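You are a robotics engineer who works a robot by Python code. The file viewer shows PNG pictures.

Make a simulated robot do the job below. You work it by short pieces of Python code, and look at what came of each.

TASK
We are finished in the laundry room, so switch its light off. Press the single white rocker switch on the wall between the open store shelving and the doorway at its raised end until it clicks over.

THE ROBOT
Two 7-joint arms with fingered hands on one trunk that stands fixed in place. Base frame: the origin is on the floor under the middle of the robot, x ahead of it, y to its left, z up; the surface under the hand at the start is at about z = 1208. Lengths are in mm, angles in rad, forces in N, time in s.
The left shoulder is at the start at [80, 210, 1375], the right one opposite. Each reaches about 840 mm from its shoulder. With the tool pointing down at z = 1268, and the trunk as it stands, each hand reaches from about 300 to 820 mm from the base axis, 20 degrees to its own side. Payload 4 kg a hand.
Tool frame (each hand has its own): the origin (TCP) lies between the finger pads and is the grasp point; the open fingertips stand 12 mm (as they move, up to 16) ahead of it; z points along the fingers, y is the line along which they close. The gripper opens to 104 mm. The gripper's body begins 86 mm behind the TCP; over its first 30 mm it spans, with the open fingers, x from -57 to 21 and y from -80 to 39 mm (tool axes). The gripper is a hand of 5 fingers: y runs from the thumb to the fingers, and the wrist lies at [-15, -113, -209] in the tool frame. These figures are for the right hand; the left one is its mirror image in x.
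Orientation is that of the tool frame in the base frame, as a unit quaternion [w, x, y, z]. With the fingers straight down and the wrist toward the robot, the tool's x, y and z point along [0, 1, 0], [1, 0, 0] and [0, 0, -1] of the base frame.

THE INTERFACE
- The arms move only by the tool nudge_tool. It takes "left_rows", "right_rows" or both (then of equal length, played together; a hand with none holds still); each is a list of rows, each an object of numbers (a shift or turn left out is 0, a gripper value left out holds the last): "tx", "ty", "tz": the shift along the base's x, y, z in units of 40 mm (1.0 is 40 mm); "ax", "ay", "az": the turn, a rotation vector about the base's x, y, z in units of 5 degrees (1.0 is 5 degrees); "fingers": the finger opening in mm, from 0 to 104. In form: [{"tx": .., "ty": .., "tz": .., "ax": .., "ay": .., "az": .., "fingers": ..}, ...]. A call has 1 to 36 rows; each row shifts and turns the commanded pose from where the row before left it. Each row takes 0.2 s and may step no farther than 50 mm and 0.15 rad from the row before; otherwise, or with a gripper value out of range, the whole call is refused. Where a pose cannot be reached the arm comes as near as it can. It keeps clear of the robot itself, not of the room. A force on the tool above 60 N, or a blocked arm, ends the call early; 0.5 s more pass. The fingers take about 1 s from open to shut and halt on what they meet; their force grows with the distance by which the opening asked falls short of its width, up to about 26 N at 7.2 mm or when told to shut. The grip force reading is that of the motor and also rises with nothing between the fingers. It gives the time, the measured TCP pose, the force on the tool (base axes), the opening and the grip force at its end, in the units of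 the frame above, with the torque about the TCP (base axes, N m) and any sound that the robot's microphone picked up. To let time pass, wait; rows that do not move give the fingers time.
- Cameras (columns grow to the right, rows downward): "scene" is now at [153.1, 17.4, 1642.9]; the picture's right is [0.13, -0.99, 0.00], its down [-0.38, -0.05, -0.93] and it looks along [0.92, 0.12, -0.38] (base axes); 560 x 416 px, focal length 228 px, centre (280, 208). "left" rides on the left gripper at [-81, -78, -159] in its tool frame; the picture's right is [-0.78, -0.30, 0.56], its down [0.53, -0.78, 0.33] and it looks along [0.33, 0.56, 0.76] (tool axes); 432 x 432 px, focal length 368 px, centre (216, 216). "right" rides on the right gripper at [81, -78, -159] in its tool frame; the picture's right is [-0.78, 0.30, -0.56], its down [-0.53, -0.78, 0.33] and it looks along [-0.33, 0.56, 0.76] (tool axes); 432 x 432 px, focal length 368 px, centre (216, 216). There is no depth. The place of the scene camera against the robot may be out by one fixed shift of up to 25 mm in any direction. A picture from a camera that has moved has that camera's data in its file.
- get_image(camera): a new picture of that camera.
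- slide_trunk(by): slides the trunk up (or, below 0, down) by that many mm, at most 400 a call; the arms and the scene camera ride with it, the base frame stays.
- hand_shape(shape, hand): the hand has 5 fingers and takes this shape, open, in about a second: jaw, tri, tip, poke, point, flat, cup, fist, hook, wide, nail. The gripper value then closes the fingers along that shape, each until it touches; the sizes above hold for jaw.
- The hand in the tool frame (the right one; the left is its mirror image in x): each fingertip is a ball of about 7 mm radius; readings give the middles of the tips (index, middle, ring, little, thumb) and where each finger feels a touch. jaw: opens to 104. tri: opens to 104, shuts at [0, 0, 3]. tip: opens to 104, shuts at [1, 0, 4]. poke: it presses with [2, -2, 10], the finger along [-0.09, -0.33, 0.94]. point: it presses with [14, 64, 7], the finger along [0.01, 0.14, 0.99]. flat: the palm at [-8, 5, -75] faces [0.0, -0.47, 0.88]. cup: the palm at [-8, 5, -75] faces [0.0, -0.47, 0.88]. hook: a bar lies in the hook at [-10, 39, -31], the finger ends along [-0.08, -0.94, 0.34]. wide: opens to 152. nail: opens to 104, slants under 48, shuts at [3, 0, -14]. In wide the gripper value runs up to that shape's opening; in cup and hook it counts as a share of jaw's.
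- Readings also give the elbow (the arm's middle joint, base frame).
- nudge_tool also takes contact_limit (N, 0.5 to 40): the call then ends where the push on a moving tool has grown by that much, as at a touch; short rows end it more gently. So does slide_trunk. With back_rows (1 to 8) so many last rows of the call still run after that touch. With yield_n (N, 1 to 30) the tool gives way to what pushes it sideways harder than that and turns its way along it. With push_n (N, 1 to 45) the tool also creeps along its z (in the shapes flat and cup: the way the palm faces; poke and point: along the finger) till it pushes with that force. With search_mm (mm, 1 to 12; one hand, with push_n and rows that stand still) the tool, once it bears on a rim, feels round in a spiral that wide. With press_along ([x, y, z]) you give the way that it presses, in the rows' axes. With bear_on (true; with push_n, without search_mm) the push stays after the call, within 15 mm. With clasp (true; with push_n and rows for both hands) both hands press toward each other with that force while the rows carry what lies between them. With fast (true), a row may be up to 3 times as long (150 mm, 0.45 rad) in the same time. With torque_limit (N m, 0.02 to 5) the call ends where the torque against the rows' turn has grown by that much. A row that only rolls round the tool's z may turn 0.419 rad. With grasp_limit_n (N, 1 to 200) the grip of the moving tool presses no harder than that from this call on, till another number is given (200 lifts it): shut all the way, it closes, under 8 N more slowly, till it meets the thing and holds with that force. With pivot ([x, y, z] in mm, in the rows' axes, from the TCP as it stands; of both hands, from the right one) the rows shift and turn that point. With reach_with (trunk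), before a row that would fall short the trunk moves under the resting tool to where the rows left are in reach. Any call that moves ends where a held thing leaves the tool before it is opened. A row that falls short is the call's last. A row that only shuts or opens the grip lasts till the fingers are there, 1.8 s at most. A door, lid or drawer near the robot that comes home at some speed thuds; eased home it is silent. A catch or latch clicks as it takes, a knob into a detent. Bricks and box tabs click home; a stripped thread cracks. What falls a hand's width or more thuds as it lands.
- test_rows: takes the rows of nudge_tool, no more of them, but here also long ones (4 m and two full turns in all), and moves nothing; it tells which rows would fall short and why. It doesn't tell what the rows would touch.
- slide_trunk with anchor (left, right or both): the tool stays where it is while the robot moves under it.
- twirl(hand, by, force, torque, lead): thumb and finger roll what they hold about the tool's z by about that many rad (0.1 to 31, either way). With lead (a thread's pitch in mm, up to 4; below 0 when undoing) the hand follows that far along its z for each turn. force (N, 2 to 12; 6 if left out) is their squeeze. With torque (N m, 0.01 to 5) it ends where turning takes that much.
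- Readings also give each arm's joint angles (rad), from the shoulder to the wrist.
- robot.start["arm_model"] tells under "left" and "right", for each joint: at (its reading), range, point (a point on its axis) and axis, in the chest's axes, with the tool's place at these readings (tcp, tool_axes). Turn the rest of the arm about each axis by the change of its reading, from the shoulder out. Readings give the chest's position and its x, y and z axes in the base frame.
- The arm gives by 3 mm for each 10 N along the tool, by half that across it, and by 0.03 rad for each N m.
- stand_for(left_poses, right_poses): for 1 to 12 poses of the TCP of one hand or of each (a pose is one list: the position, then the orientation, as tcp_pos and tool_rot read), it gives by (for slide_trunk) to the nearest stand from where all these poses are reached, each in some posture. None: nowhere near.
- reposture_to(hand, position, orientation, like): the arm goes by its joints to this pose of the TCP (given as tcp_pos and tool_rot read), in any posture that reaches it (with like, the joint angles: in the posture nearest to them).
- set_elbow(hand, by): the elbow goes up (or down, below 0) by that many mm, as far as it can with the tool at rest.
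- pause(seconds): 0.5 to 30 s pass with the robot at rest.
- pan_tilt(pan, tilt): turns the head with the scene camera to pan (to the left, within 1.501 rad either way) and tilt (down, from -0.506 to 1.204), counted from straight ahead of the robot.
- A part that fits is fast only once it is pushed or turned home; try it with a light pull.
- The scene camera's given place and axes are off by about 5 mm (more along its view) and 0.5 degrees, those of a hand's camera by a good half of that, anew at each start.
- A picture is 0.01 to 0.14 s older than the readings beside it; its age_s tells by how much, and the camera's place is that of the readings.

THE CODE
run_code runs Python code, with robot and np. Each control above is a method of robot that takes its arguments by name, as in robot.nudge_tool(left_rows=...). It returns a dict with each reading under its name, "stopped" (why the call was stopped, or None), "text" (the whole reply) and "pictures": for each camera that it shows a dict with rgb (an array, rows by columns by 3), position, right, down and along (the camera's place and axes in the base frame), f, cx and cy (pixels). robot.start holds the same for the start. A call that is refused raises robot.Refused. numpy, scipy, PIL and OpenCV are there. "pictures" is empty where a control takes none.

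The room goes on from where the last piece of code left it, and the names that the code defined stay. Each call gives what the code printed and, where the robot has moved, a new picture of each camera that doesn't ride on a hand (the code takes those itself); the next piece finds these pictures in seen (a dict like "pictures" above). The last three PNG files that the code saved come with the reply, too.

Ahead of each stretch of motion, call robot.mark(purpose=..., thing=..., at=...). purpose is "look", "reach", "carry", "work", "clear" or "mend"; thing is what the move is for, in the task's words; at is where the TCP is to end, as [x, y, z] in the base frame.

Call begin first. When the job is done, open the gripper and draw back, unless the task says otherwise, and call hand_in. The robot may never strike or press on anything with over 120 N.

Request:
begin()

```text
The code runs in /workdir/runs/start0.
t: 0.0
left_tcp_pos: [457.7, 389.1, 1428.6]
left_tool_rot: [0.0, 0.707, 0.707, -0.001]
left_contact_force: [-0.4, 0.2, 0.5]
left_torque: [0.01, 0.01, 0.0]
left_gripper_width: 103.9
left_gripper_force: 0.0
left_shape: jaw
left_fingertips: [[-6.5, 57.4, 3.3], [10.8, 59.0, 4.1], [28.7, 60.5, -0.1], [43.1, 57.2, -18.3], [0.3, -58.9, 2.3]]
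left_joint angles: [1.073, 1.635, -0.508, 1.475, 1.258, -2.016, 0.222]
left_elbow: [216.3, 477.0, 1376.2]
right_tcp_pos: [584.0, -33.8, 1384.8]
right_tool_rot: [0.0, 0.707, 0.707, -0.002]
right_contact_force: [-0.4, 1.4, -0.8]
right_torque: [-0.02, -0.04, 0.0]
right_gripper_width: 103.5
right_gripper_force: 0.0
right_shape: jaw
right_fingertips: [[6.4, 58.0, 2.9], [-11.1, 59.2, 4.2], [-28.7, 58.7, 0.2], [-42.6, 57.5, -19.3], [-0.4, -58.9, 1.8]]
right_joint angles: [0.03, 1.614, -0.698, 1.199, 0.625, -1.95, 0.686]
right_elbow: [380.1, -231.2, 1373.7]
trunk travel left (down, up): [-750.0, 90.0]
chest position: [4.6, 1.3, 1375.9]
chest axes: [[1.0, 0.0, -0.0029], [0.0, 1.0, -0.0012], [0.0029, 0.0012, 1.0]]
head pan, tilt: [0.129, 0.386]
at 0 s; pictures: scene
```

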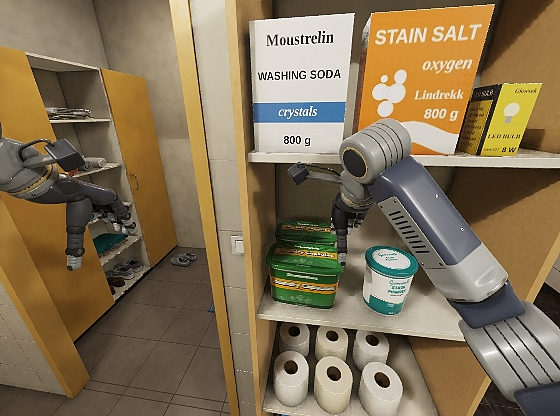

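```python
from PIL import Image
import json
print({k:v for k,v in robot.start.items() if k not in ('pictures','text')})
def save(p,name,s=2,box=None):
    im=Image.fromarray(np.asarray(p['rgb']).astype(np.uint8))
    if box: im=im.crop(box)
    im=im.resize((im.width*s,im.height*s),Image.LANCZOS); im.save(name)
P={}
for c in ['scene','left','right']:
    r=robot.get_image(camera=c)
    P[c]=r['pictures'][c]
    print(c,{k:v for k,v in P[c].items() if k!='rgb'})
save(P['scene'],'s.png',8,(190,190,300,300))
save(P['left'],'l.png',2)
save(P['right'],'r.png',2)
```

```text
{'stopped': None, 't': 0.0, 'left_tcp_pos': [457.7, 389.1, 1428.6], 'left_tool_rot': [0.0, 0.707, 0.707, -0.001], 'left_contact_force': [-0.4, 0.2, 0.5], 'left_torque': [0.01, 0.01, 0.0], 'left_gripper_width': 103.9, 'left_gripper_force': 0.0, 'left_shape': 'jaw', 'left_fingertips': [[-6.5, 57.4, 3.3], [10.8, 59.0, 4.1], [28.7, 60.5, -0.1], [43.1, 57.2, -18.3], [0.3, -58.9, 2.3]], 'left_joint angles': [1.073, 1.635, -0.508, 1.475, 1.258, -2.016, 0.222], 'left_elbow': [216.3, 477.0, 1376.2], 'right_tcp_pos': [584.0, -33.8, 1384.8], 'right_tool_rot': [0.0, 0.707, 0.707, -0.002], 'right_contact_force': [-0.4, 1.4, -0.8], 'right_torque': [-0.02, -0.04, 0.0], 'right_gripper_width': 103.5, 'right_gripper_force': 0.0, 'right_shape': 'jaw', 'right_fingertips': [[6.4, 58.0, 2.9], [-11.1, 59.2, 4.2], [-28.7, 58.7, 0.2], [-42.6, 57.5, -19.3], [-0.4, -58.9, 1.8]], 'right_joint angles': [0.03, 1.614, -0.698, 1.199, 0.625, -1.95, 0.686], 'right_elbow': [380.1, -231.2, 1373.7], 'trunk travel left (down, up)': [-750.0, 90.0], 'chest position': [4.6, 1.3, 1375.9], 'chest axes': [[1.0, 0.0, -0.0029], [0.0, 1.0, -0.0012], [0.0029, 0.0012, 1.0]], 'head pan, tilt': [0.129, 0.386], 'arm_model': {'left': {'at': [1.07303, 1.63572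, -0.50841, 1.47515, 1.25838, -2.01498, 0.22113], 'range': [[-1.8675, 1.8675], [-1.15192, 2.16421], [-2.56563, 2.56563], [0.03491, 2.56563], [-2.86234, 2.86234], [-2.00713, 2.00713], [-3.00197, 3.00197]], 'point': [[75.8, 208.3, 70.6], [76.0, 208.3, 0.6], [118.8, 287.2, 6.6], [210.9, 477.0, 3.3], [244.6, 440.0, 87.7], [334.7, 399.6, 266.1], [377.0, 399.6, 210.4]], 'axis': [[-0.0029, -0.0012, 1.0], [0.8787, -0.4775, 0.002], [-0.4763, -0.8767, -0.0674], [0.784, -0.3887, -0.484], [-0.4418, 0.1982, -0.8749], [-0.174, -0.9757, -0.1332], [-0.6048, -0.0009, 0.7964]], 'slides': [False, False, False, False, False, False, False], 'tcp': [449.0, 384.8, 57.3], 'tool_axes': [[-0.0007, 1.0, 0.0006], [1.0, 0.0007, 0.0037], [0.0037, 0.0006, -1.0]]}, 'right': {'at': [0.03037, 1.61443, -0.69813, 1.19852, 0.6243, -1.94971, 0.68609], 'range': [[-1.8675, 1.8675], [-1.15192, 2.16421], [-2.56563, 2.56563], [0.03491, 2.56563], [-2.86234, 2.86234], [-2.00713, 2.00713], [-3.00197, 3.00197]], 'point': [[75.8, -211.7, 70.1], [76.0, -211.7, 0.1], [165.8, -214.4, 4.3], [375.8, -233.6, -1.3], [390.5, -172.0, 73.5], [461.6, -52.2, 222.6], [504.0, -52.1, 166.9]], 'axis': [[0.0029, 0.0012, -1.0], [-0.0304, -0.9995, -0.0013], [0.9985, -0.0304, 0.0465], [-0.0532, -0.7657, 0.641], [0.3482, 0.5874, 0.7305], [0.5039, -0.7744, 0.3825], [0.6055, 0.0009, -0.7958]], 'slides': [False, False, False, False, False, False, False], 'tcp': [576.0, -36.9, 13.9], 'tool_axes': [[0.0002, 1.0, 0.0014], [1.0, -0.0002, 0.0047], [0.0047, 0.0014, -1.0]]}}}
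scene {'position': array([ 153.1,   17.4, 1642.9]), 'right': array([ 1.289e-01, -9.917e-01,  8.000e-04]), 'down': array([-0.3763, -0.0497, -0.9252]), 'along': array([ 0.9175,  0.1189, -0.3796]), 'f': 228.3, 'cx': 280.0, 'cy': 208.0, 'age_s': 0.04}
left {'position': array([ 380.5,  307.3, 1588.7]), 'right': array([-0.2964, -0.7775, -0.5545]), 'down': array([-0.7774,  0.5338, -0.3329]), 'along': array([ 0.5548,  0.3324, -0.7627]), 'f': 368.4, 'cx': 216.0, 'cy': 216.0, 'age_s': 0.038}
right {'position': array([ 506.5,   48.1, 1542.9]), 'right': array([ 0.2968, -0.7754,  0.5573]), 'down': array([-0.7768, -0.5356, -0.3312]), 'along': array([ 0.5554, -0.3346, -0.7613]), 'f': 368.4, 'cx': 216.0, 'cy': 216.0, 'age_s': 0.046}
at 0 s; pictures: s.png, l.png, r.png
```

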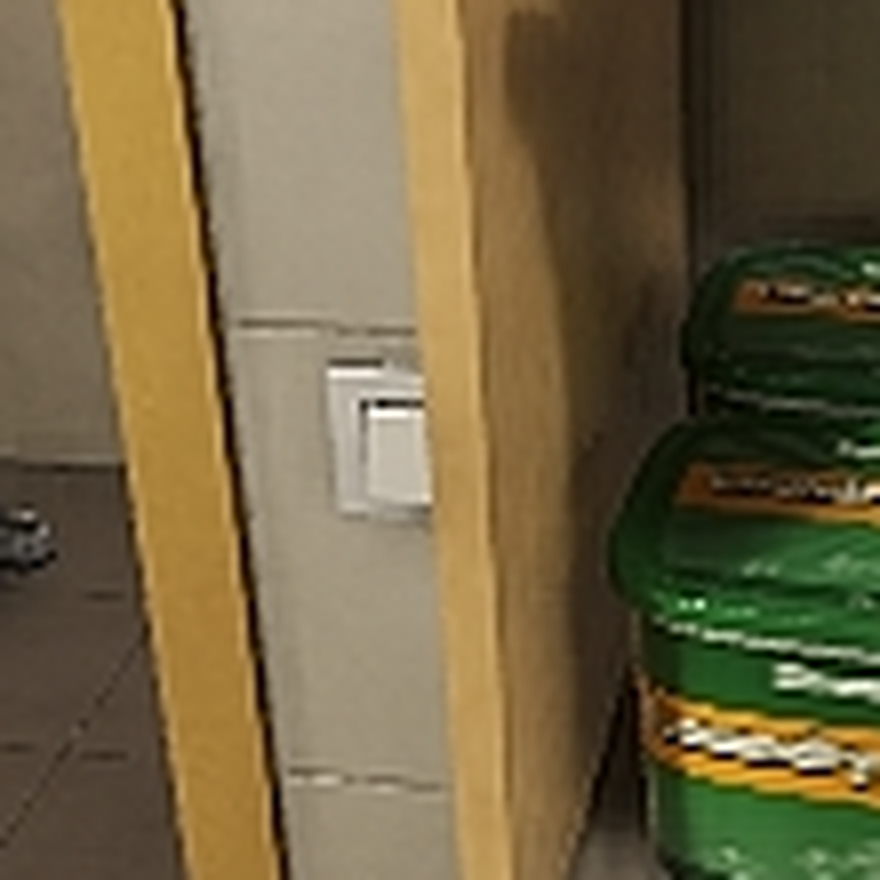

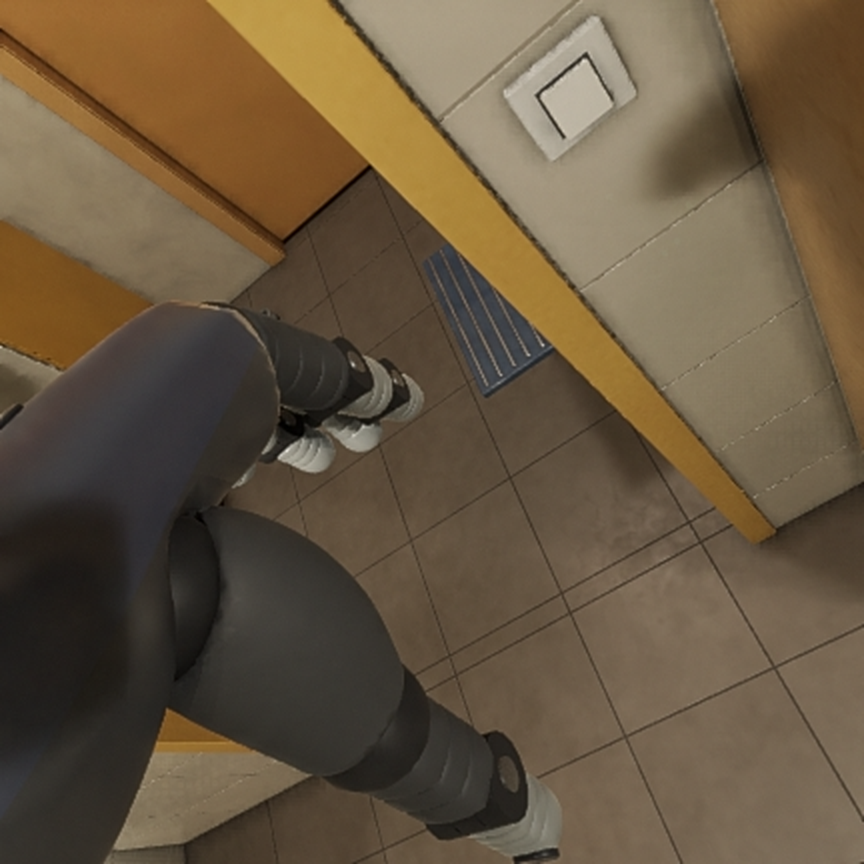

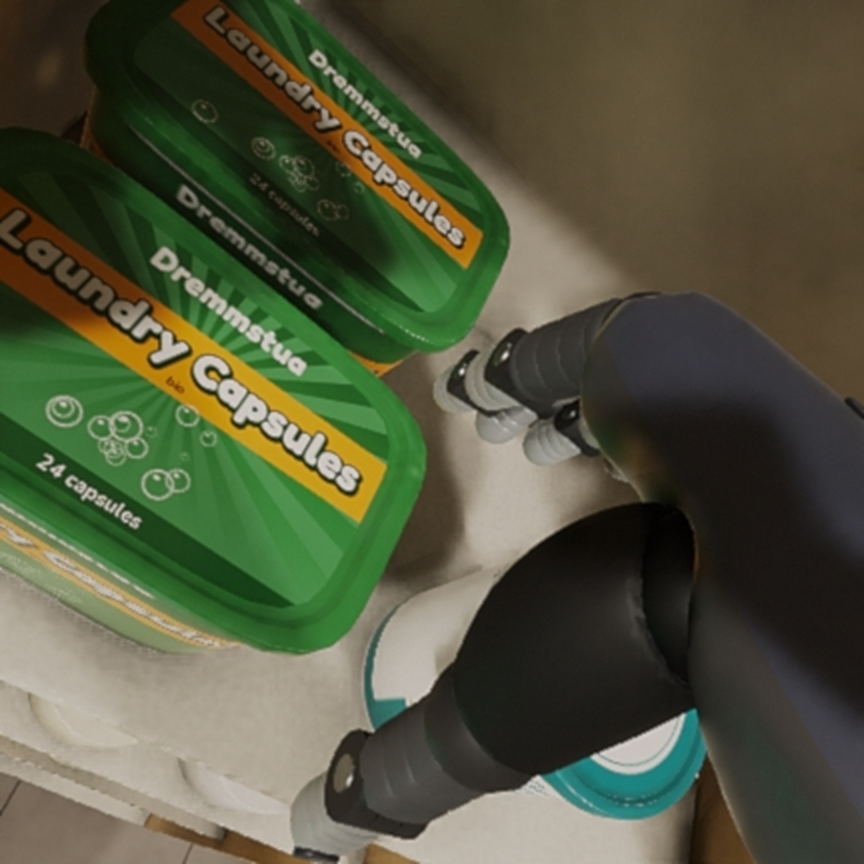

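```python
save(P['left'],'l.png',10,(240,0,330,90))
save(P['scene'],'s.png',24,(222,226,254,262))
save(P['scene'],'s2.png',2)
```

```text
at 0 s; pictures: l.png, s.png, s2.png
```

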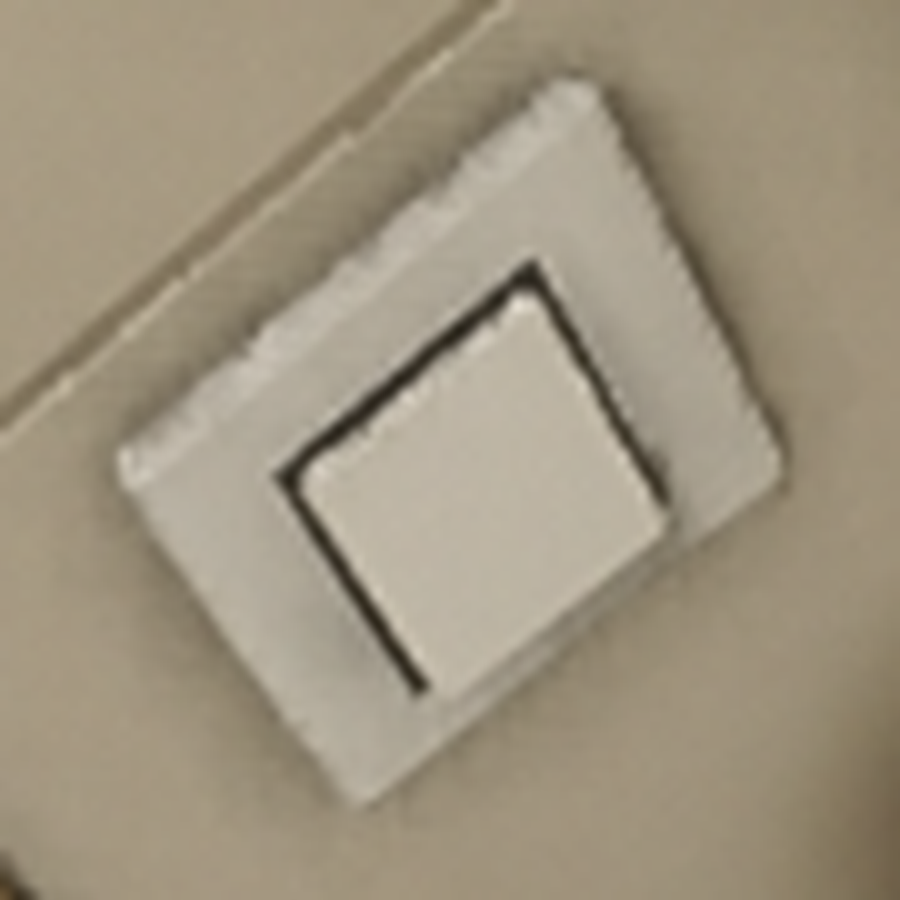

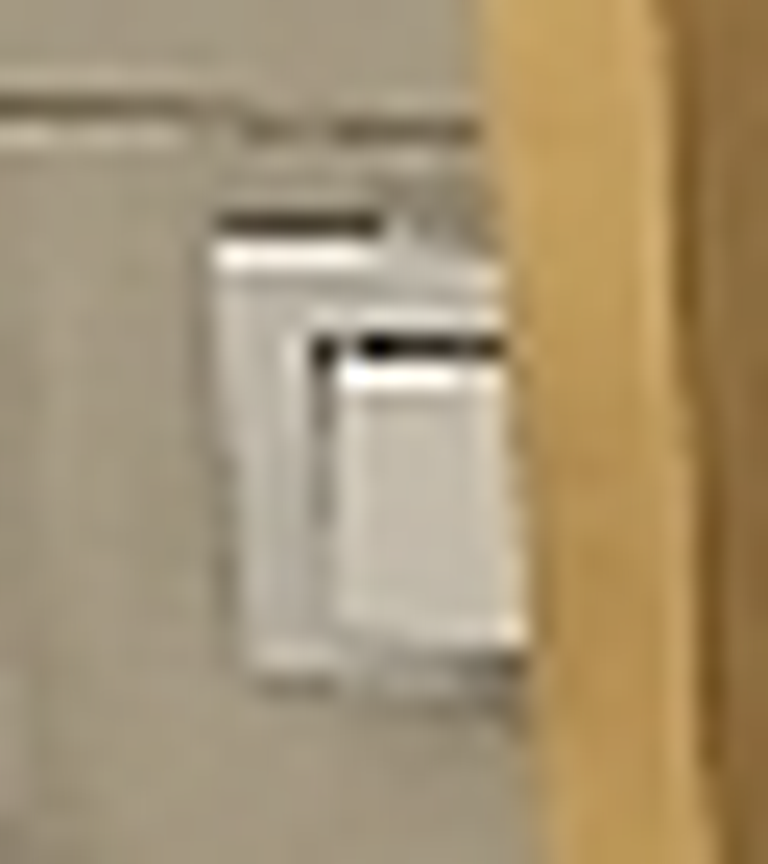

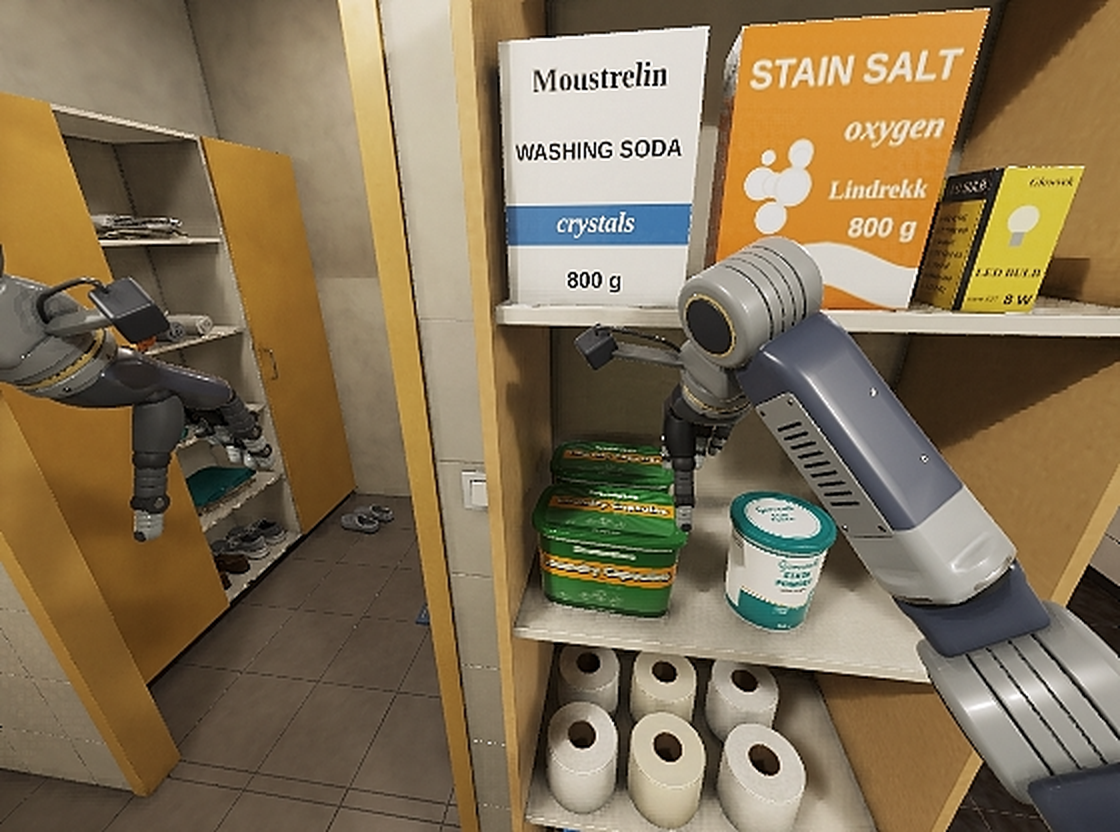

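```python
def ray(p,u,v):
    d=p['along']+p['right']*(u-p['cx'])/p['f']+p['down']*(v-p['cy'])/p['f']
    return np.array(p['position'],float),d/np.linalg.norm(d)
def tri(*rs):
    A=np.zeros((3,3));b=np.zeros(3)
    for o,d in rs:
        M=np.eye(3)-np.outer(d,d);A+=M;b+=M@o
    x=np.linalg.solve(A,b)
    return x,[round(float(np.linalg.norm(np.cross(x-o,d))),1) for o,d in rs]
def proj(p,X):
    d=np.array(X)-p['position'];z=d@p['along']
    return np.array([p['cx']+p['f']*(d@p['right'])/z,p['cy']+p['f']*(d@p['down'])/z])
def onplane(r,n,c):
    o,d=r;n=np.array(n,float);t=(c-o@n)/(d@n);return o+t*d
np.set_printoptions(precision=1,suppress=True)
L,S=P['left'],P['scene']
for nm,a,b in [('gapTL',(267.5,47.5),(235,240.1)),('plTL',(252.5,48.5),(230.9,237.4)),('plBL',(276,80.8),(232.3,254.25)),('rockBL',(284,70.3),(236.2,252.6))]:
    print(nm,*tri(ray(L,*a),ray(S,*b)))
# floor points
for nm,a in [('wall foot L',(388,265)),('wall foot R',(432,242)),('frame foot',(378,272)),('frame foot2',(388,266))]:
    print(nm,onplane(ray(L,*a),[0,0,1],0))
for nm,a in [('tile line a',(215,335)),('tile line b',(362,253))]:
    print(nm,onplane(ray(L,*a),[0,0,1],0))
for nm,a in [('left jamb foot',(68,398)),('left jamb foot',(89,380)),('left wall foot',(0,384)),('left wall foot',(64,394))]:
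    print(nm,onplane(ray(S,*a),[0,0,1],0))
for x in (760,780,800,820):
    print(x)
    for nm,a in [('plTL',(252.5,48.5)),('plTR',(300.5,10.5)),('plBR',(318.5,47)),('plBL',(276,80.8)),('gapTL',(267.5,47.5)),('gapTR',(293.2,25.7)),('rockBL',(284,70.3)),('rockBR',(307,52)),('shelf/wall',(381,80)),('shelf/wall',(356,0)),('frame/wall',(221,61)),('frame/wall',(290,145))]:
        print('  ',nm,onplane(ray(L,*a),[1,0,0],x))
```

```text
gapTL [ 898.9  293.4 1184.3] [5.0, 5.0]
plTL [ 914.1  313.9 1188.1] [3.3, 3.3]
plBL [ 901.   311.4 1115.6] [5.8, 5.8]
rockBL [ 892.4  291.1 1130.9] [5.7, 5.7]
wall foot L [847.1 367.5   0. ]
wall foot R [846.8 184.7   0. ]
frame foot [840.8 415.    0. ]
frame foot2 [843.5 369.6   0. ]
tile line a [ 937.3 1234.4    0. ]
tile line b [942.3 429.1   0. ]
left jamb foot [ 845.3 1443.4    0. ]
left jamb foot [ 955.5 1406.9   -0. ]
left wall foot [ 858.  1965.2    0. ]
left wall foot [ 861.4 1490.2    0. ]
760
   plTL [ 760.   312.8 1301. ]
   plTR [ 760.   248.1 1298.4]
   plBR [ 760.   248.3 1238.8]
   plBL [ 760.   312.  1238.4]
   gapTL [ 760.   298.4 1288.2]
   gapTR [ 760.   262.2 1288.7]
   rockBL [ 760.   296.9 1244. ]
   rockBR [ 760.   262.7 1244.1]
   shelf/wall [ 760.   193.4 1113.3]
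   shelf/wall [ 760.   190.6 1259.8]
   frame/wall [ 760.   349.3 1316.3]
   frame/wall [ 760.   350.5 1112.2]
780
   plTL [ 780.   313.1 1285.8]
   plTR [ 780.   244.9 1283.1]
   plBR [ 780.   245.2 1220.4]
   plBL [ 780.   312.3 1220. ]
   gapTL [ 780.   297.9 1272.4]
   gapTR [ 780.   259.8 1272.9]
   rockBL [ 780.   296.3 1225.9]
   rockBR [ 780.   260.3 1226. ]
   shelf/wall [ 780.   187.3 1088.3]
   shelf/wall [ 780.   184.5 1242.5]
   frame/wall [ 780.   351.6 1301.9]
   frame/wall [ 780.   352.7 1087.1]
800
   plTL [ 800.   313.3 1270.7]
   plTR [ 800.   241.8 1267.8]
   plBR [ 800.   242.1 1201.9]
   plBL [ 800.   312.5 1201.5]
   gapTL [ 800.   297.4 1256.6]
   gapTR [ 800.   257.4 1257.1]
   rockBL [ 800.   295.8 1207.7]
   rockBR [ 800.   258.  1207.8]
   shelf/wall [ 800.   181.3 1063.2]
   shelf/wall [ 800.   178.3 1225.1]
   frame/wall [ 800.   353.8 1287.6]
   frame/wall [ 800.  355. 1062.]
820
   plTL [ 820.   313.6 1255.5]
   plTR [ 820.   238.7 1252.5]
   plBR [ 820.   239.  1183.5]
   plBL [ 820.   312.8 1183.1]
   gapTL [ 820.   297.  1240.7]
   gapTR [ 820.   255.1 1241.3]
   rockBL [ 820.   295.2 1189.6]
   rockBR [ 820.   255.6 1189.7]
   shelf/wall [ 820.   175.3 1038.2]
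   shelf/wall [ 820.   172.2 1207.8]
   frame/wall [ 820.   356.  1273.2]
   frame/wall [ 820.   357.3 1036.9]
at 0 s; pictures: none, as the robot has not moved
```

```python
from scipy.spatial.transform import Rotation as Rot
def q2R(q): return Rot.from_quat([q[1],q[2],q[3],q[0]])
def R2q(R):
    x,y,z,w=R.as_quat();return [w,x,y,z]
def mkrows(p0,R0,p1,R1,n,ease=True):
    t=np.linspace(0,1,n+1)
    s=(t-np.sin(2*np.pi*t)/(2*np.pi)*0.75) if ease else t
    dp=np.array(p1,float)-np.array(p0,float); rv=(R1*R0.inv()).as_rotvec()
    rows=[]
    for d in np.diff(s):
        a=dp*d/40;b=np.degrees(rv*d)/5
        rows.append(dict(tx=float(a[0]),ty=float(a[1]),tz=float(a[2]),ax=float(b[0]),ay=float(b[1]),az=float(b[2])))
    return rows
Rdown=Rot.from_matrix(np.array([[0,1,0],[1,0,0],[0,0,-1]]).T)
p0=np.array(robot.start['left_tcp_pos']);R0=q2R(robot.start['left_tool_rot'])
TIP=np.array([-14,64,7.])
# check the scene camera against the robot's fingertips
for h in ('left','right'):
    R=q2R(robot.start[h+'_tool_rot']);p=np.array(robot.start[h+'_tcp_pos'])
    print(h,'thumb px',proj(S,p+R.apply(robot.start[h+'_fingertips'][4])))
for pitch,yaw in [(62,-10),(65,-10),(70,-8)]:
    R1=Rot.from_euler('z',yaw,degrees=True)*Rot.from_euler('y',-pitch,degrees=True)*Rdown
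    tip=np.array([850,272,1177.]); p1=tip-R1.apply(TIP)
    print(pitch,yaw,'tcp',p1,'wrist',p1+R1.apply([15,-113,-209]),'cam',p1+R1.apply([-81,-78,-159]),'finger',R1.apply([-.01,.14,.99])*100)
    pre=p1-np.array([100,-5,0])
    rows=mkrows(p0,R0,pre,R1,16)+mkrows(pre,R1,p1,R1,5)
    print(robot.test_rows(left_rows=rows)['text'])
save(S,'s.png',8,(30,200,140,290))
save(S,'s2.png',8,(300,200,400,290))
```

```text
left thumb px [ 61.1 266. ]
right thumb px [332.1 262.2]
62 -10 tcp [ 816.8  292.1 1123.8] wrist [ 585.4  348.1 1122.1] cam [ 628.4  243.  1129.6] finger [ 92.4 -17.3 -34.1]
every row is in reach
left fingertips at the last pose, as now bent (base frame): [[843.0, 279.0, 1174.0], [847.0, 295.0, 1175.0], [847.0, 313.0, 1178.0], [832.0, 330.0, 1184.0], [789.0, 294.0, 1072.0]]
65 -10 tcp [ 819.5  291.6 1122. ] wrist [ 588.6  347.5 1107.9] cam [ 631.1  242.6 1118.5] finger [ 94.  -17.6 -29.2]
every row is in reach
left fingertips at the last pose, as now bent (base frame): [[843.0, 279.0, 1174.0], [847.0, 295.0, 1174.0], [847.0, 312.0, 1177.0], [831.0, 330.0, 1182.0], [794.0, 293.0, 1068.0]]
70 -8 tcp [ 823.8  289.8 1119.3] wrist [ 593.1  337.4 1084.6] cam [ 638.1  234.1 1100.3] finger [ 96.7 -14.6 -20.7]
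every row is in reach
left fingertips at the last pose, as now bent (base frame): [[843.0, 279.0, 1174.0], [847.0, 295.0, 1174.0], [846.0, 313.0, 1177.0], [829.0, 330.0, 1180.0], [803.0, 290.0, 1064.0]]
at 0 s; pictures: scene, s.png, s2.png
```

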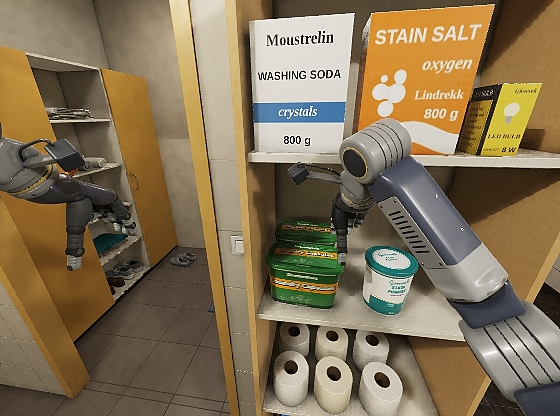

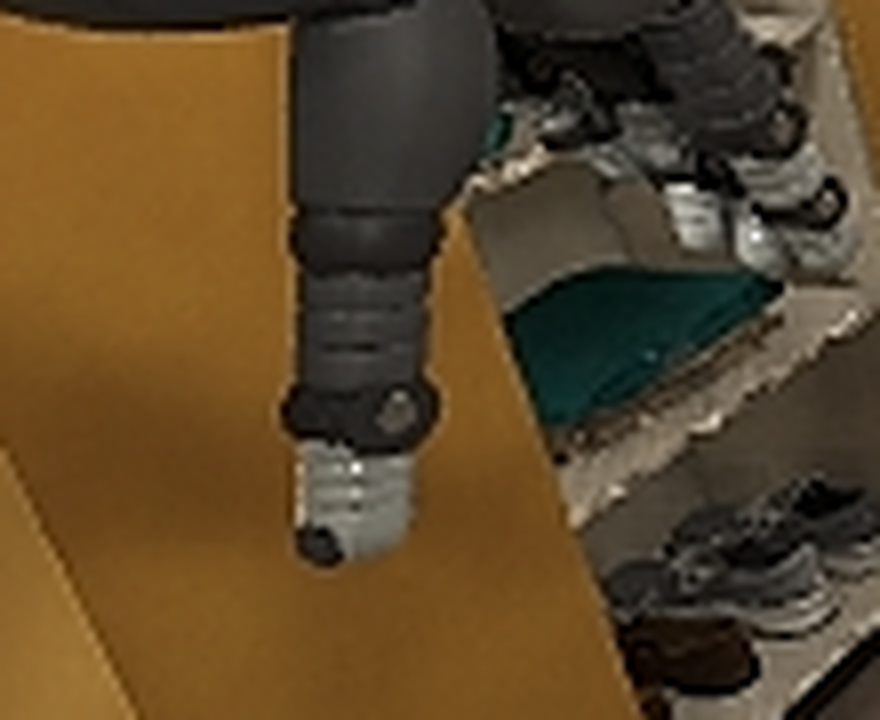

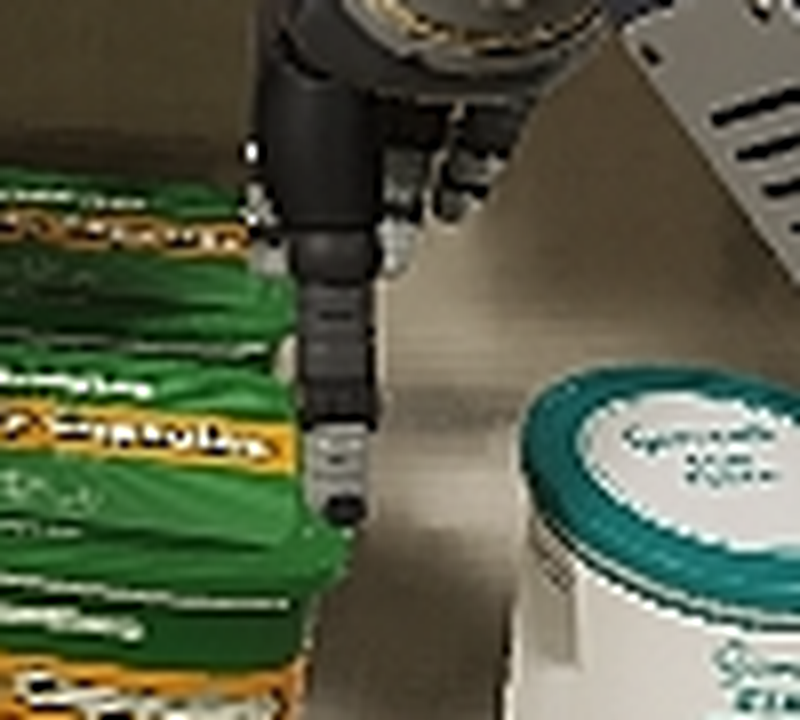

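```python
R1=Rot.from_euler('z',-10,degrees=True)*Rot.from_euler('y',-65,degrees=True)*Rdown
pre=np.array([745,282,1182.])-R1.apply(TIP)
robot.mark(purpose='reach',thing='white rocker switch',at=[float(v) for v in pre])
r=robot.hand_shape(shape='point',hand='left')
print(r['text'])
r=robot.nudge_tool(left_rows=mkrows(p0,R0,pre,R1,16))
print(r['text'])
L2=robot.get_image(camera='left')['pictures']['left']
print({k:v for k,v in L2.items() if k!='rgb'})
save(L2,'l.png',2)
```

```text
t: 1.6
left_tcp_pos: [457.2, 389.4, 1428.7]
left_tool_rot: [0.0, 0.706, 0.708, -0.001]
left_contact_force: [-0.6, 0.0, 1.5]
left_torque: [0.02, 0.02, -0.02]
left_gripper_width: 0.0
left_gripper_force: 0.1
left_shape: point
left_fingertips: [[-13.8, 60.8, 2.0], [9.8, -7.7, -54.8], [25.4, -10.2, -59.3], [37.4, -11.2, -61.3], [-17.5, 32.9, -27.3]]
left_joint angles: [1.073, 1.635, -0.508, 1.475, 1.258, -2.016, 0.222]
left_elbow: [216.3, 477.0, 1376.2]
right_tcp_pos: [583.6, -33.6, 1385.2]
right_tool_rot: [0.0, 0.707, 0.707, -0.002]
right_contact_force: [-0.3, 0.0, 0.5]
right_torque: [-0.03, -0.01, 0.01]
right_gripper_width: 103.5
right_gripper_force: 0.0
right_shape: jaw
right_fingertips: [[6.4, 58.0, 2.9], [-11.1, 59.2, 4.2], [-28.7, 58.7, 0.2], [-42.6, 57.5, -19.3], [-0.4, -58.9, 1.8]]
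right_joint angles: [0.03, 1.616, -0.698, 1.197, 0.625, -1.951, 0.686]
right_elbow: [380.1, -231.2, 1373.7]
trunk travel left (down, up): [-750.0, 90.0]
chest position: [4.5, 1.2, 1375.9]
chest axes: [[1.0, 0.0, -0.0029], [0.0, 1.0, -0.0012], [0.0029, 0.0012, 1.0]]
head pan, tilt: [0.129, 0.386]
t: 6.0
left_tcp_pos: [711.5, 299.9, 1126.4]
left_tool_rot: [0.412, 0.646, 0.542, 0.345]
left_contact_force: [-0.2, 1.7, 0.6]
left_torque: [0.01, -0.01, -0.02]
left_gripper_width: 0.0
left_gripper_force: 0.0
left_shape: point
left_fingertips: [[-12.7, 58.5, 2.9], [10.1, -7.0, -59.2], [24.9, -10.0, -61.8], [37.4, -10.2, -66.8], [-17.6, 31.5, -26.3]]
left_joint angles: [0.986, 0.984, -1.688, 1.065, 1.138, 0.576, -0.052]
left_elbow: [199.0, 428.9, 1209.8]
right_tcp_pos: [583.8, -33.9, 1384.5]
right_tool_rot: [0.0, 0.707, 0.707, -0.002]
right_contact_force: [0.2, -0.1, -0.7]
right_torque: [0.03, 0.01, 0.02]
right_gripper_width: 103.5
right_gripper_force: 0.2
right_shape: jaw
right_fingertips: [[6.4, 58.0, 2.9], [-11.1, 59.2, 4.2], [-28.7, 58.7, 0.2], [-42.6, 57.5, -19.3], [-0.4, -58.9, 1.8]]
right_joint angles: [0.03, 1.616, -0.698, 1.197, 0.625, -1.953, 0.686]
right_elbow: [380.1, -231.2, 1373.7]
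left joints allow a turn about the tool's z of: [2.967, -5.76]
trunk travel left (down, up): [-750.0, 90.0]
chest position: [5.0, 1.0, 1375.4]
chest axes: [[1.0, 0.0, -0.0032], [0.0, 1.0, -0.001], [0.0032, 0.001, 1.0]]
head pan, tilt: [0.129, 0.386]
{'position': array([ 523. ,  251.5, 1122.9]), 'right': array([ 0.2, -0.8, -0.5]), 'down': array([ 0.1,  0.5, -0.8]), 'along': array([1. , 0.2, 0.2]), 'f': 368.4, 'cx': 216.0, 'cy': 216.0, 'age_s': 0.043}
at 6 s; pictures: scene, l.png
```

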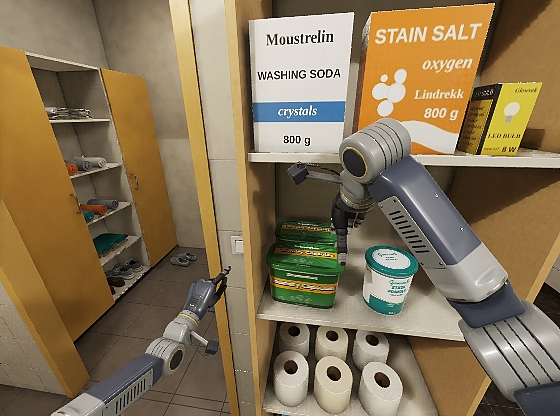

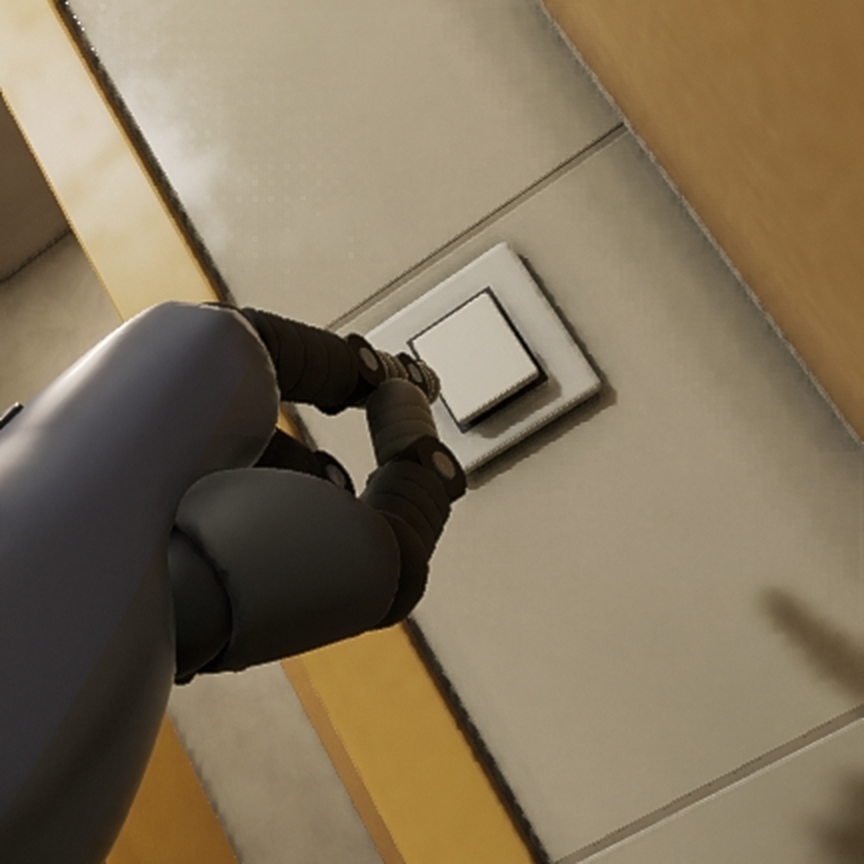

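```python
save(L2,'l.png',8,(175,110,315,250))
```

```text
at 6 s; pictures: l.png
```

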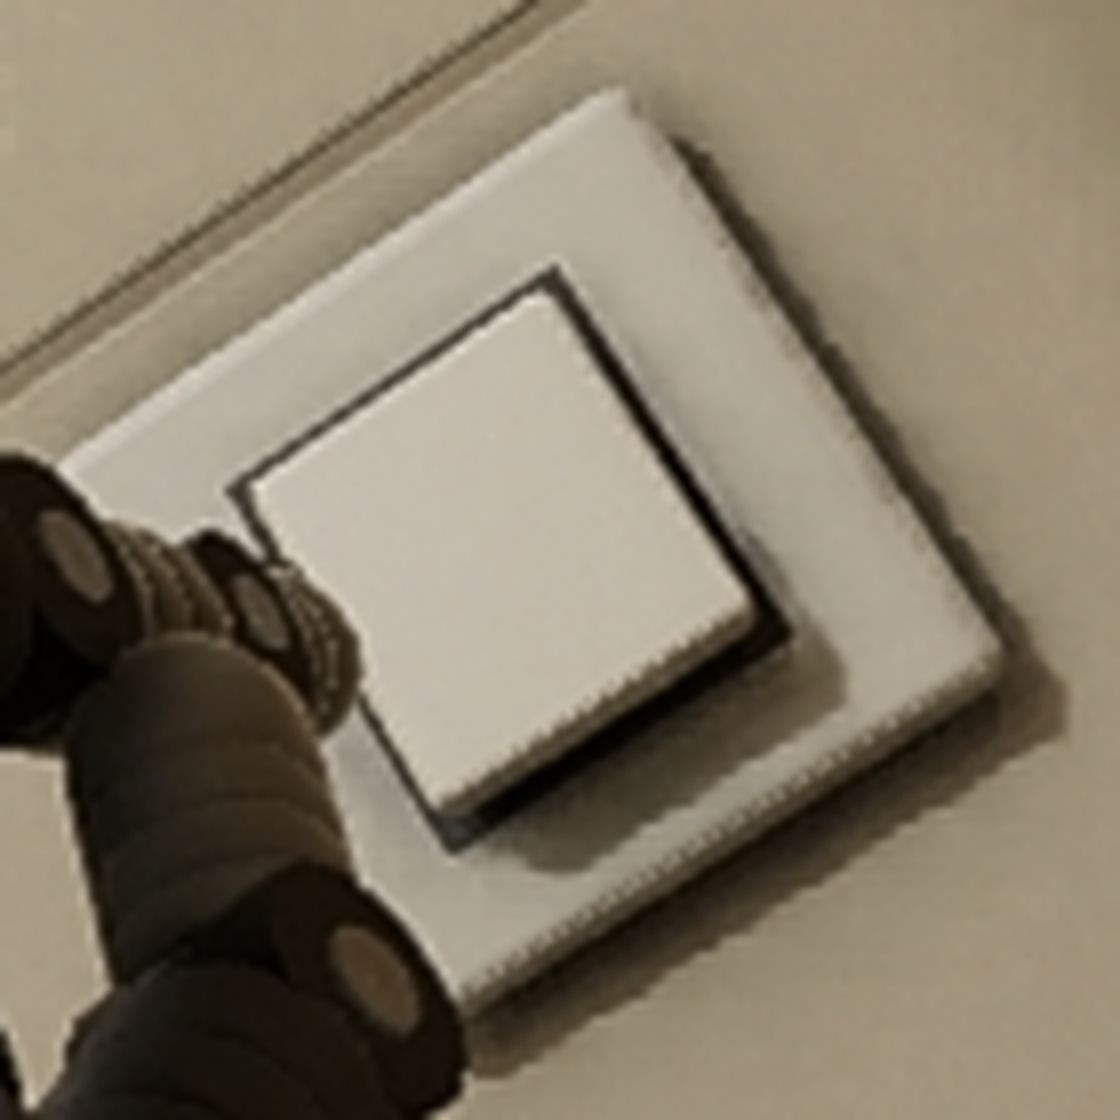

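```python
f=lambda u,v:(175+u/8,110+v/8)
C={}
for nm,a,b in [('gapTL',(267.5,47.5),f(226,488)),('gapTR',(293.2,25.7),f(555,265)),('rockTL',(270.2,49.2),f(250,490)),('rockTR',(293.5,30.5),f(542,290)),('rockBL',(284,70.5),f(436,808)),('rockBR',(307,52),f(748,600)),('plBR',(318.5,47),f(1000,648)),('plTR',(300.5,10.5),f(620,88))]:
    C[nm],e=tri(ray(L,*a),ray(L2,*b));print(nm,C[nm],e)
print('tile/shelf',onplane(ray(L2,312,63),[1,0,0],852))
pc=np.array(r['left_tcp_pos']);Rc=q2R(r['left_tool_rot'])
for t in r['left_fingertips']:
    X=pc+Rc.apply(t);print(X,(proj(L2,X)-[175,110])*8)
```

```text
gapTL [ 840.9  295.9 1224.3] [0.6, 0.6]
gapTR [ 841.2  251.7 1224.6] [0.8, 0.8]
rockTL [ 837.8  293.7 1221.5] [1.1, 1.1]
rockTR [ 836.6  254.6 1221.5] [1.1, 1.1]
rockBL [ 832.1  293.8 1178.5] [1.2, 1.2]
rockBR [ 831.5  253.6 1179.3] [0.7, 0.7]
plBR [ 843.   234.4 1162.3] [1.1, 1.1]
plTR [ 840.2  235.1 1237.1] [0.5, 0.5]
tile/shelf [ 852.  163. 1255.]
[ 736.2  282.7 1178.2] [290.4 640.4]
[ 657.5  319.7 1145.1] [-393.3 1388.3]
[ 656.5  334.9 1143.4] [-628.1 1571.9]
[ 654.2  348.  1145.3] [-874.9 1674.6]
[ 698.1  284.4 1166.1] [210.5 734.7]
at 6 s; pictures: none, as the robot has not moved
```

```python
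ball=pc+Rc.apply(r['left_fingertips'][0])
d=np.array([816,274.5,1186.5])-ball
near=pc+d
robot.mark(purpose='reach',thing='raised lower end of the rocker switch',at=[float(v) for v in near])
r=robot.nudge_tool(left_rows=mkrows(pc,Rc,near,Rc,6))
pc=np.array(r['left_tcp_pos']);Rc=q2R(r['left_tool_rot'])
ball=pc+Rc.apply(r['left_fingertips'][0]);print('ball',ball,r['stopped'],r['left_contact_force'])
if r['stopped'] is None and abs(ball[1]-274)<5 and abs(ball[2]-1186.5)<3.5:
    robot.mark(purpose='work',thing='white rocker switch',at=[float(pc[0]+15),float(pc[1]),float(pc[2])])
    r=robot.nudge_tool(left_rows=[dict(tx=2.5/40)]*9,contact_limit=7)
    print(r['text'])
    pc=np.array(r['left_tcp_pos']);Rc=q2R(r['left_tool_rot'])
    print('ball',pc+Rc.apply(r['left_fingertips'][0]))
L3=robot.get_image(camera='left')['pictures']['left']
save(L3,'l.png',2)
```

```text
ball [ 816.9  274.  1187. ] None [-0.6, -1.1, -0.3]
t: 9.2
left_tcp_pos: [802.5, 291.4, 1136.0]
left_tool_rot: [0.412, 0.646, 0.541, 0.347]
left_contact_force: [-1.9, 0.8, -0.4]
left_torque: [0.03, -0.05, -0.02]
left_gripper_width: 95.7
left_gripper_force: 0.0
left_shape: point
left_fingertips: [[-14.5, 63.4, -1.0], [10.1, -7.0, -59.2], [24.9, -10.0, -61.8], [37.4, -10.2, -66.8], [-17.6, 31.5, -26.3]]
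left_touch: [[-10.3, 69.3, 4.4], -, -, -, -]
left_joint angles: [0.585, 1.105, -1.634, 0.557, 1.127, 0.656, 0.215]
left_elbow: [292.8, 372.6, 1243.1]
right_tcp_pos: [584.1, -34.0, 1384.6]
right_tool_rot: [0.0, 0.707, 0.707, -0.002]
right_contact_force: [0.4, -0.2, -0.4]
right_torque: [-0.04, 0.02, 0.03]
right_gripper_width: 103.5
right_gripper_force: 0.1
right_shape: jaw
right_fingertips: [[6.4, 58.0, 2.9], [-11.1, 59.2, 4.2], [-28.7, 58.7, 0.2], [-42.6, 57.5, -19.3], [-0.4, -58.9, 1.8]]
right_joint angles: [0.03, 1.614, -0.698, 1.199, 0.625, -1.951, 0.688]
right_elbow: [380.1, -231.2, 1373.7]
left joints allow a turn about the tool's z of: [0.698, -3.316]
trunk travel left (down, up): [-750.0, 90.0]
chest position: [4.8, 1.0, 1375.0]
chest axes: [[1.0, -0.0001, -0.0035], [0.0001, 1.0, -0.0009], [0.0035, 0.0009, 1.0]]
head pan, tilt: [0.129, 0.386]
heard: click
stopped in row 6 (left hand): the force on the tool changed by as much as was asked; the commanded pose now lies on the row's line, as far along as the tool got
ball [ 825.3  272.5 1193.9]
at 9 s; pictures: scene, l.png
```

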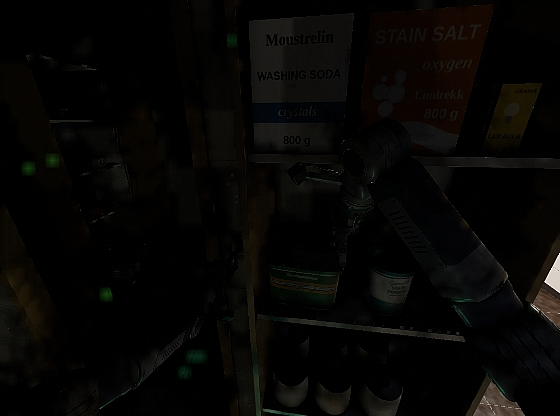

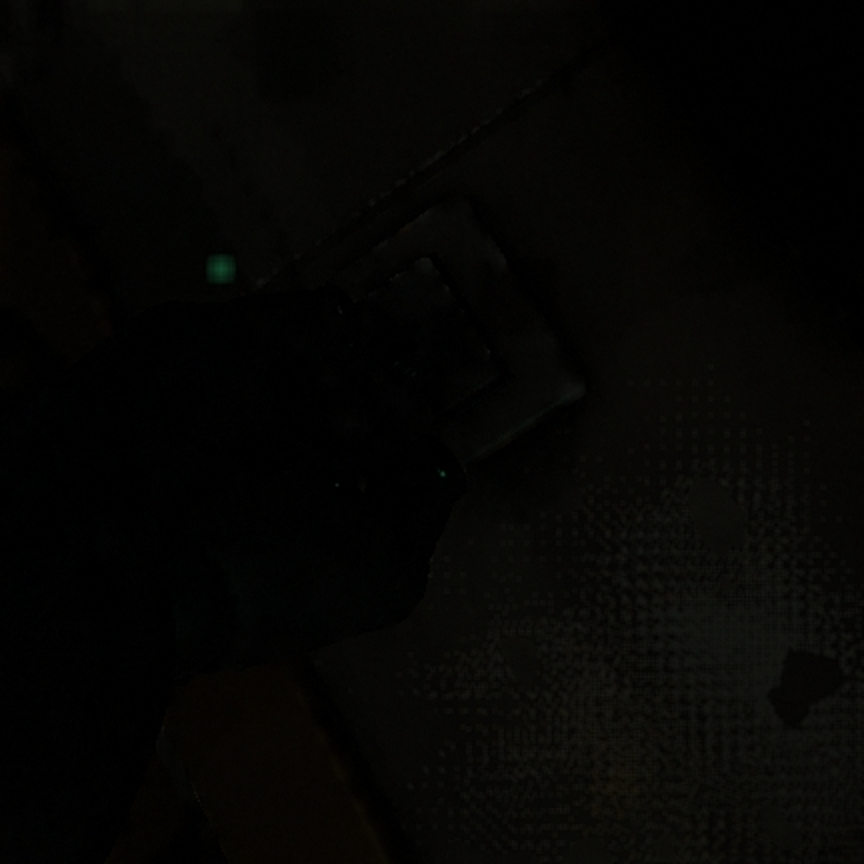

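```python
back=pc+np.array([-150,20,0])
robot.mark(purpose='clear',thing='white rocker switch',at=[float(v) for v in back])
r=robot.nudge_tool(left_rows=mkrows(pc,Rc,back,Rc,8))
print(r['stopped'],r['left_tcp_pos'],r['left_contact_force'],[l for l in r['text'].split('\n') if 'heard' in l or 'touch' in l])
r=robot.hand_shape(shape='jaw',hand='left')
print(r['text'])
L4=robot.get_image(camera='left')['pictures']['left']
g=(np.clip(np.asarray(L4['rgb'])/60,0,1)**0.7*255).astype(np.uint8)
save({'rgb':g},'l.png',2)
```

```text
None [652.5, 310.1, 1135.3] [-0.3, -0.1, -0.1] []
t: 11.9
left_tcp_pos: [653.0, 310.1, 1135.3]
left_tool_rot: [0.412, 0.647, 0.541, 0.345]
left_contact_force: [1.8, -1.4, 0.3]
left_torque: [0.01, 0.0, -0.01]
left_gripper_width: 96.4
left_gripper_force: 0.2
left_shape: jaw
left_fingertips: [[-6.2, 58.3, 3.2], [10.4, 54.9, 5.0], [27.0, 49.5, 1.2], [43.2, 47.5, -15.3], [-0.9, -55.6, 2.6]]
left_joint angles: [1.248, 0.935, -1.761, 1.321, 1.079, 0.513, -0.105]
left_elbow: [138.1, 448.7, 1201.9]
right_tcp_pos: [583.9, -33.7, 1384.7]
right_tool_rot: [0.0, 0.707, 0.707, -0.002]
right_contact_force: [-0.4, 0.0, -0.3]
right_torque: [0.01, 0.01, -0.05]
right_gripper_width: 103.5
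right_gripper_force: 0.2
right_shape: jaw
right_fingertips: [[6.4, 58.0, 2.9], [-11.1, 59.2, 4.2], [-28.7, 58.7, 0.2], [-42.6, 57.5, -19.3], [-0.4, -58.9, 1.8]]
right_joint angles: [0.03, 1.616, -0.698, 1.197, 0.625, -1.951, 0.686]
right_elbow: [380.1, -231.2, 1373.7]
trunk travel left (down, up): [-750.0, 90.0]
chest position: [4.1, 2.2, 1375.5]
chest axes: [[1.0, 0.0, -0.003], [0.0, 1.0, -0.001], [0.003, 0.001, 1.0]]
head pan, tilt: [0.129, 0.386]
at 12 s; pictures: scene, l.png
```

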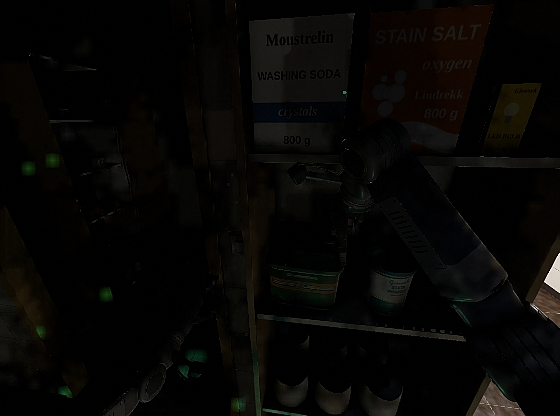

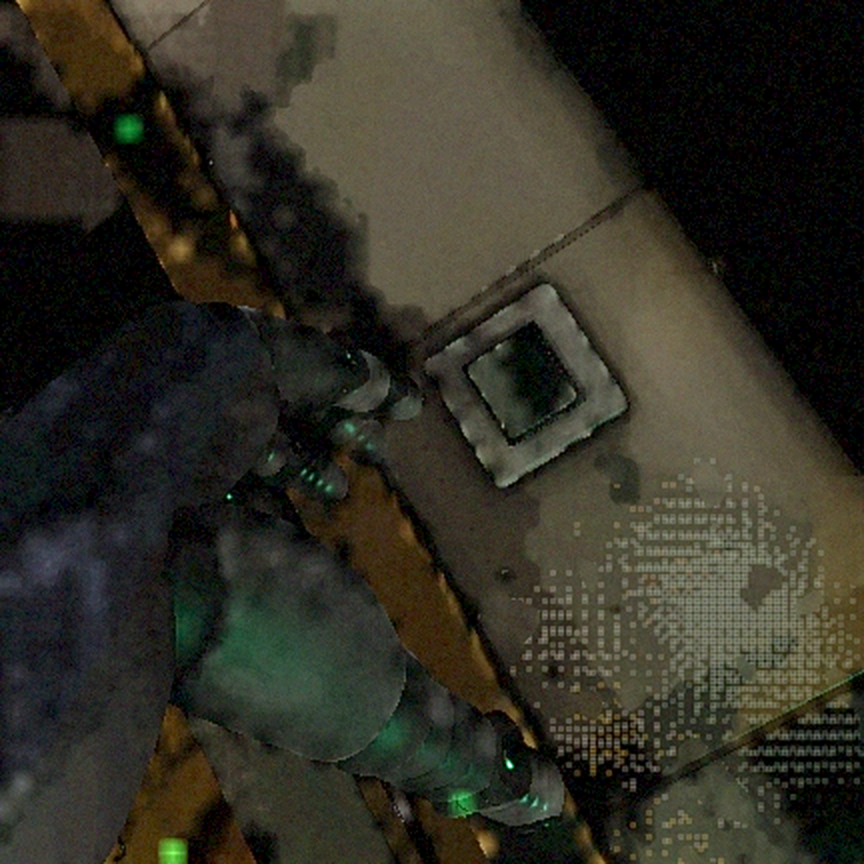

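Request:
hand_in()

```text
Handed in.
```

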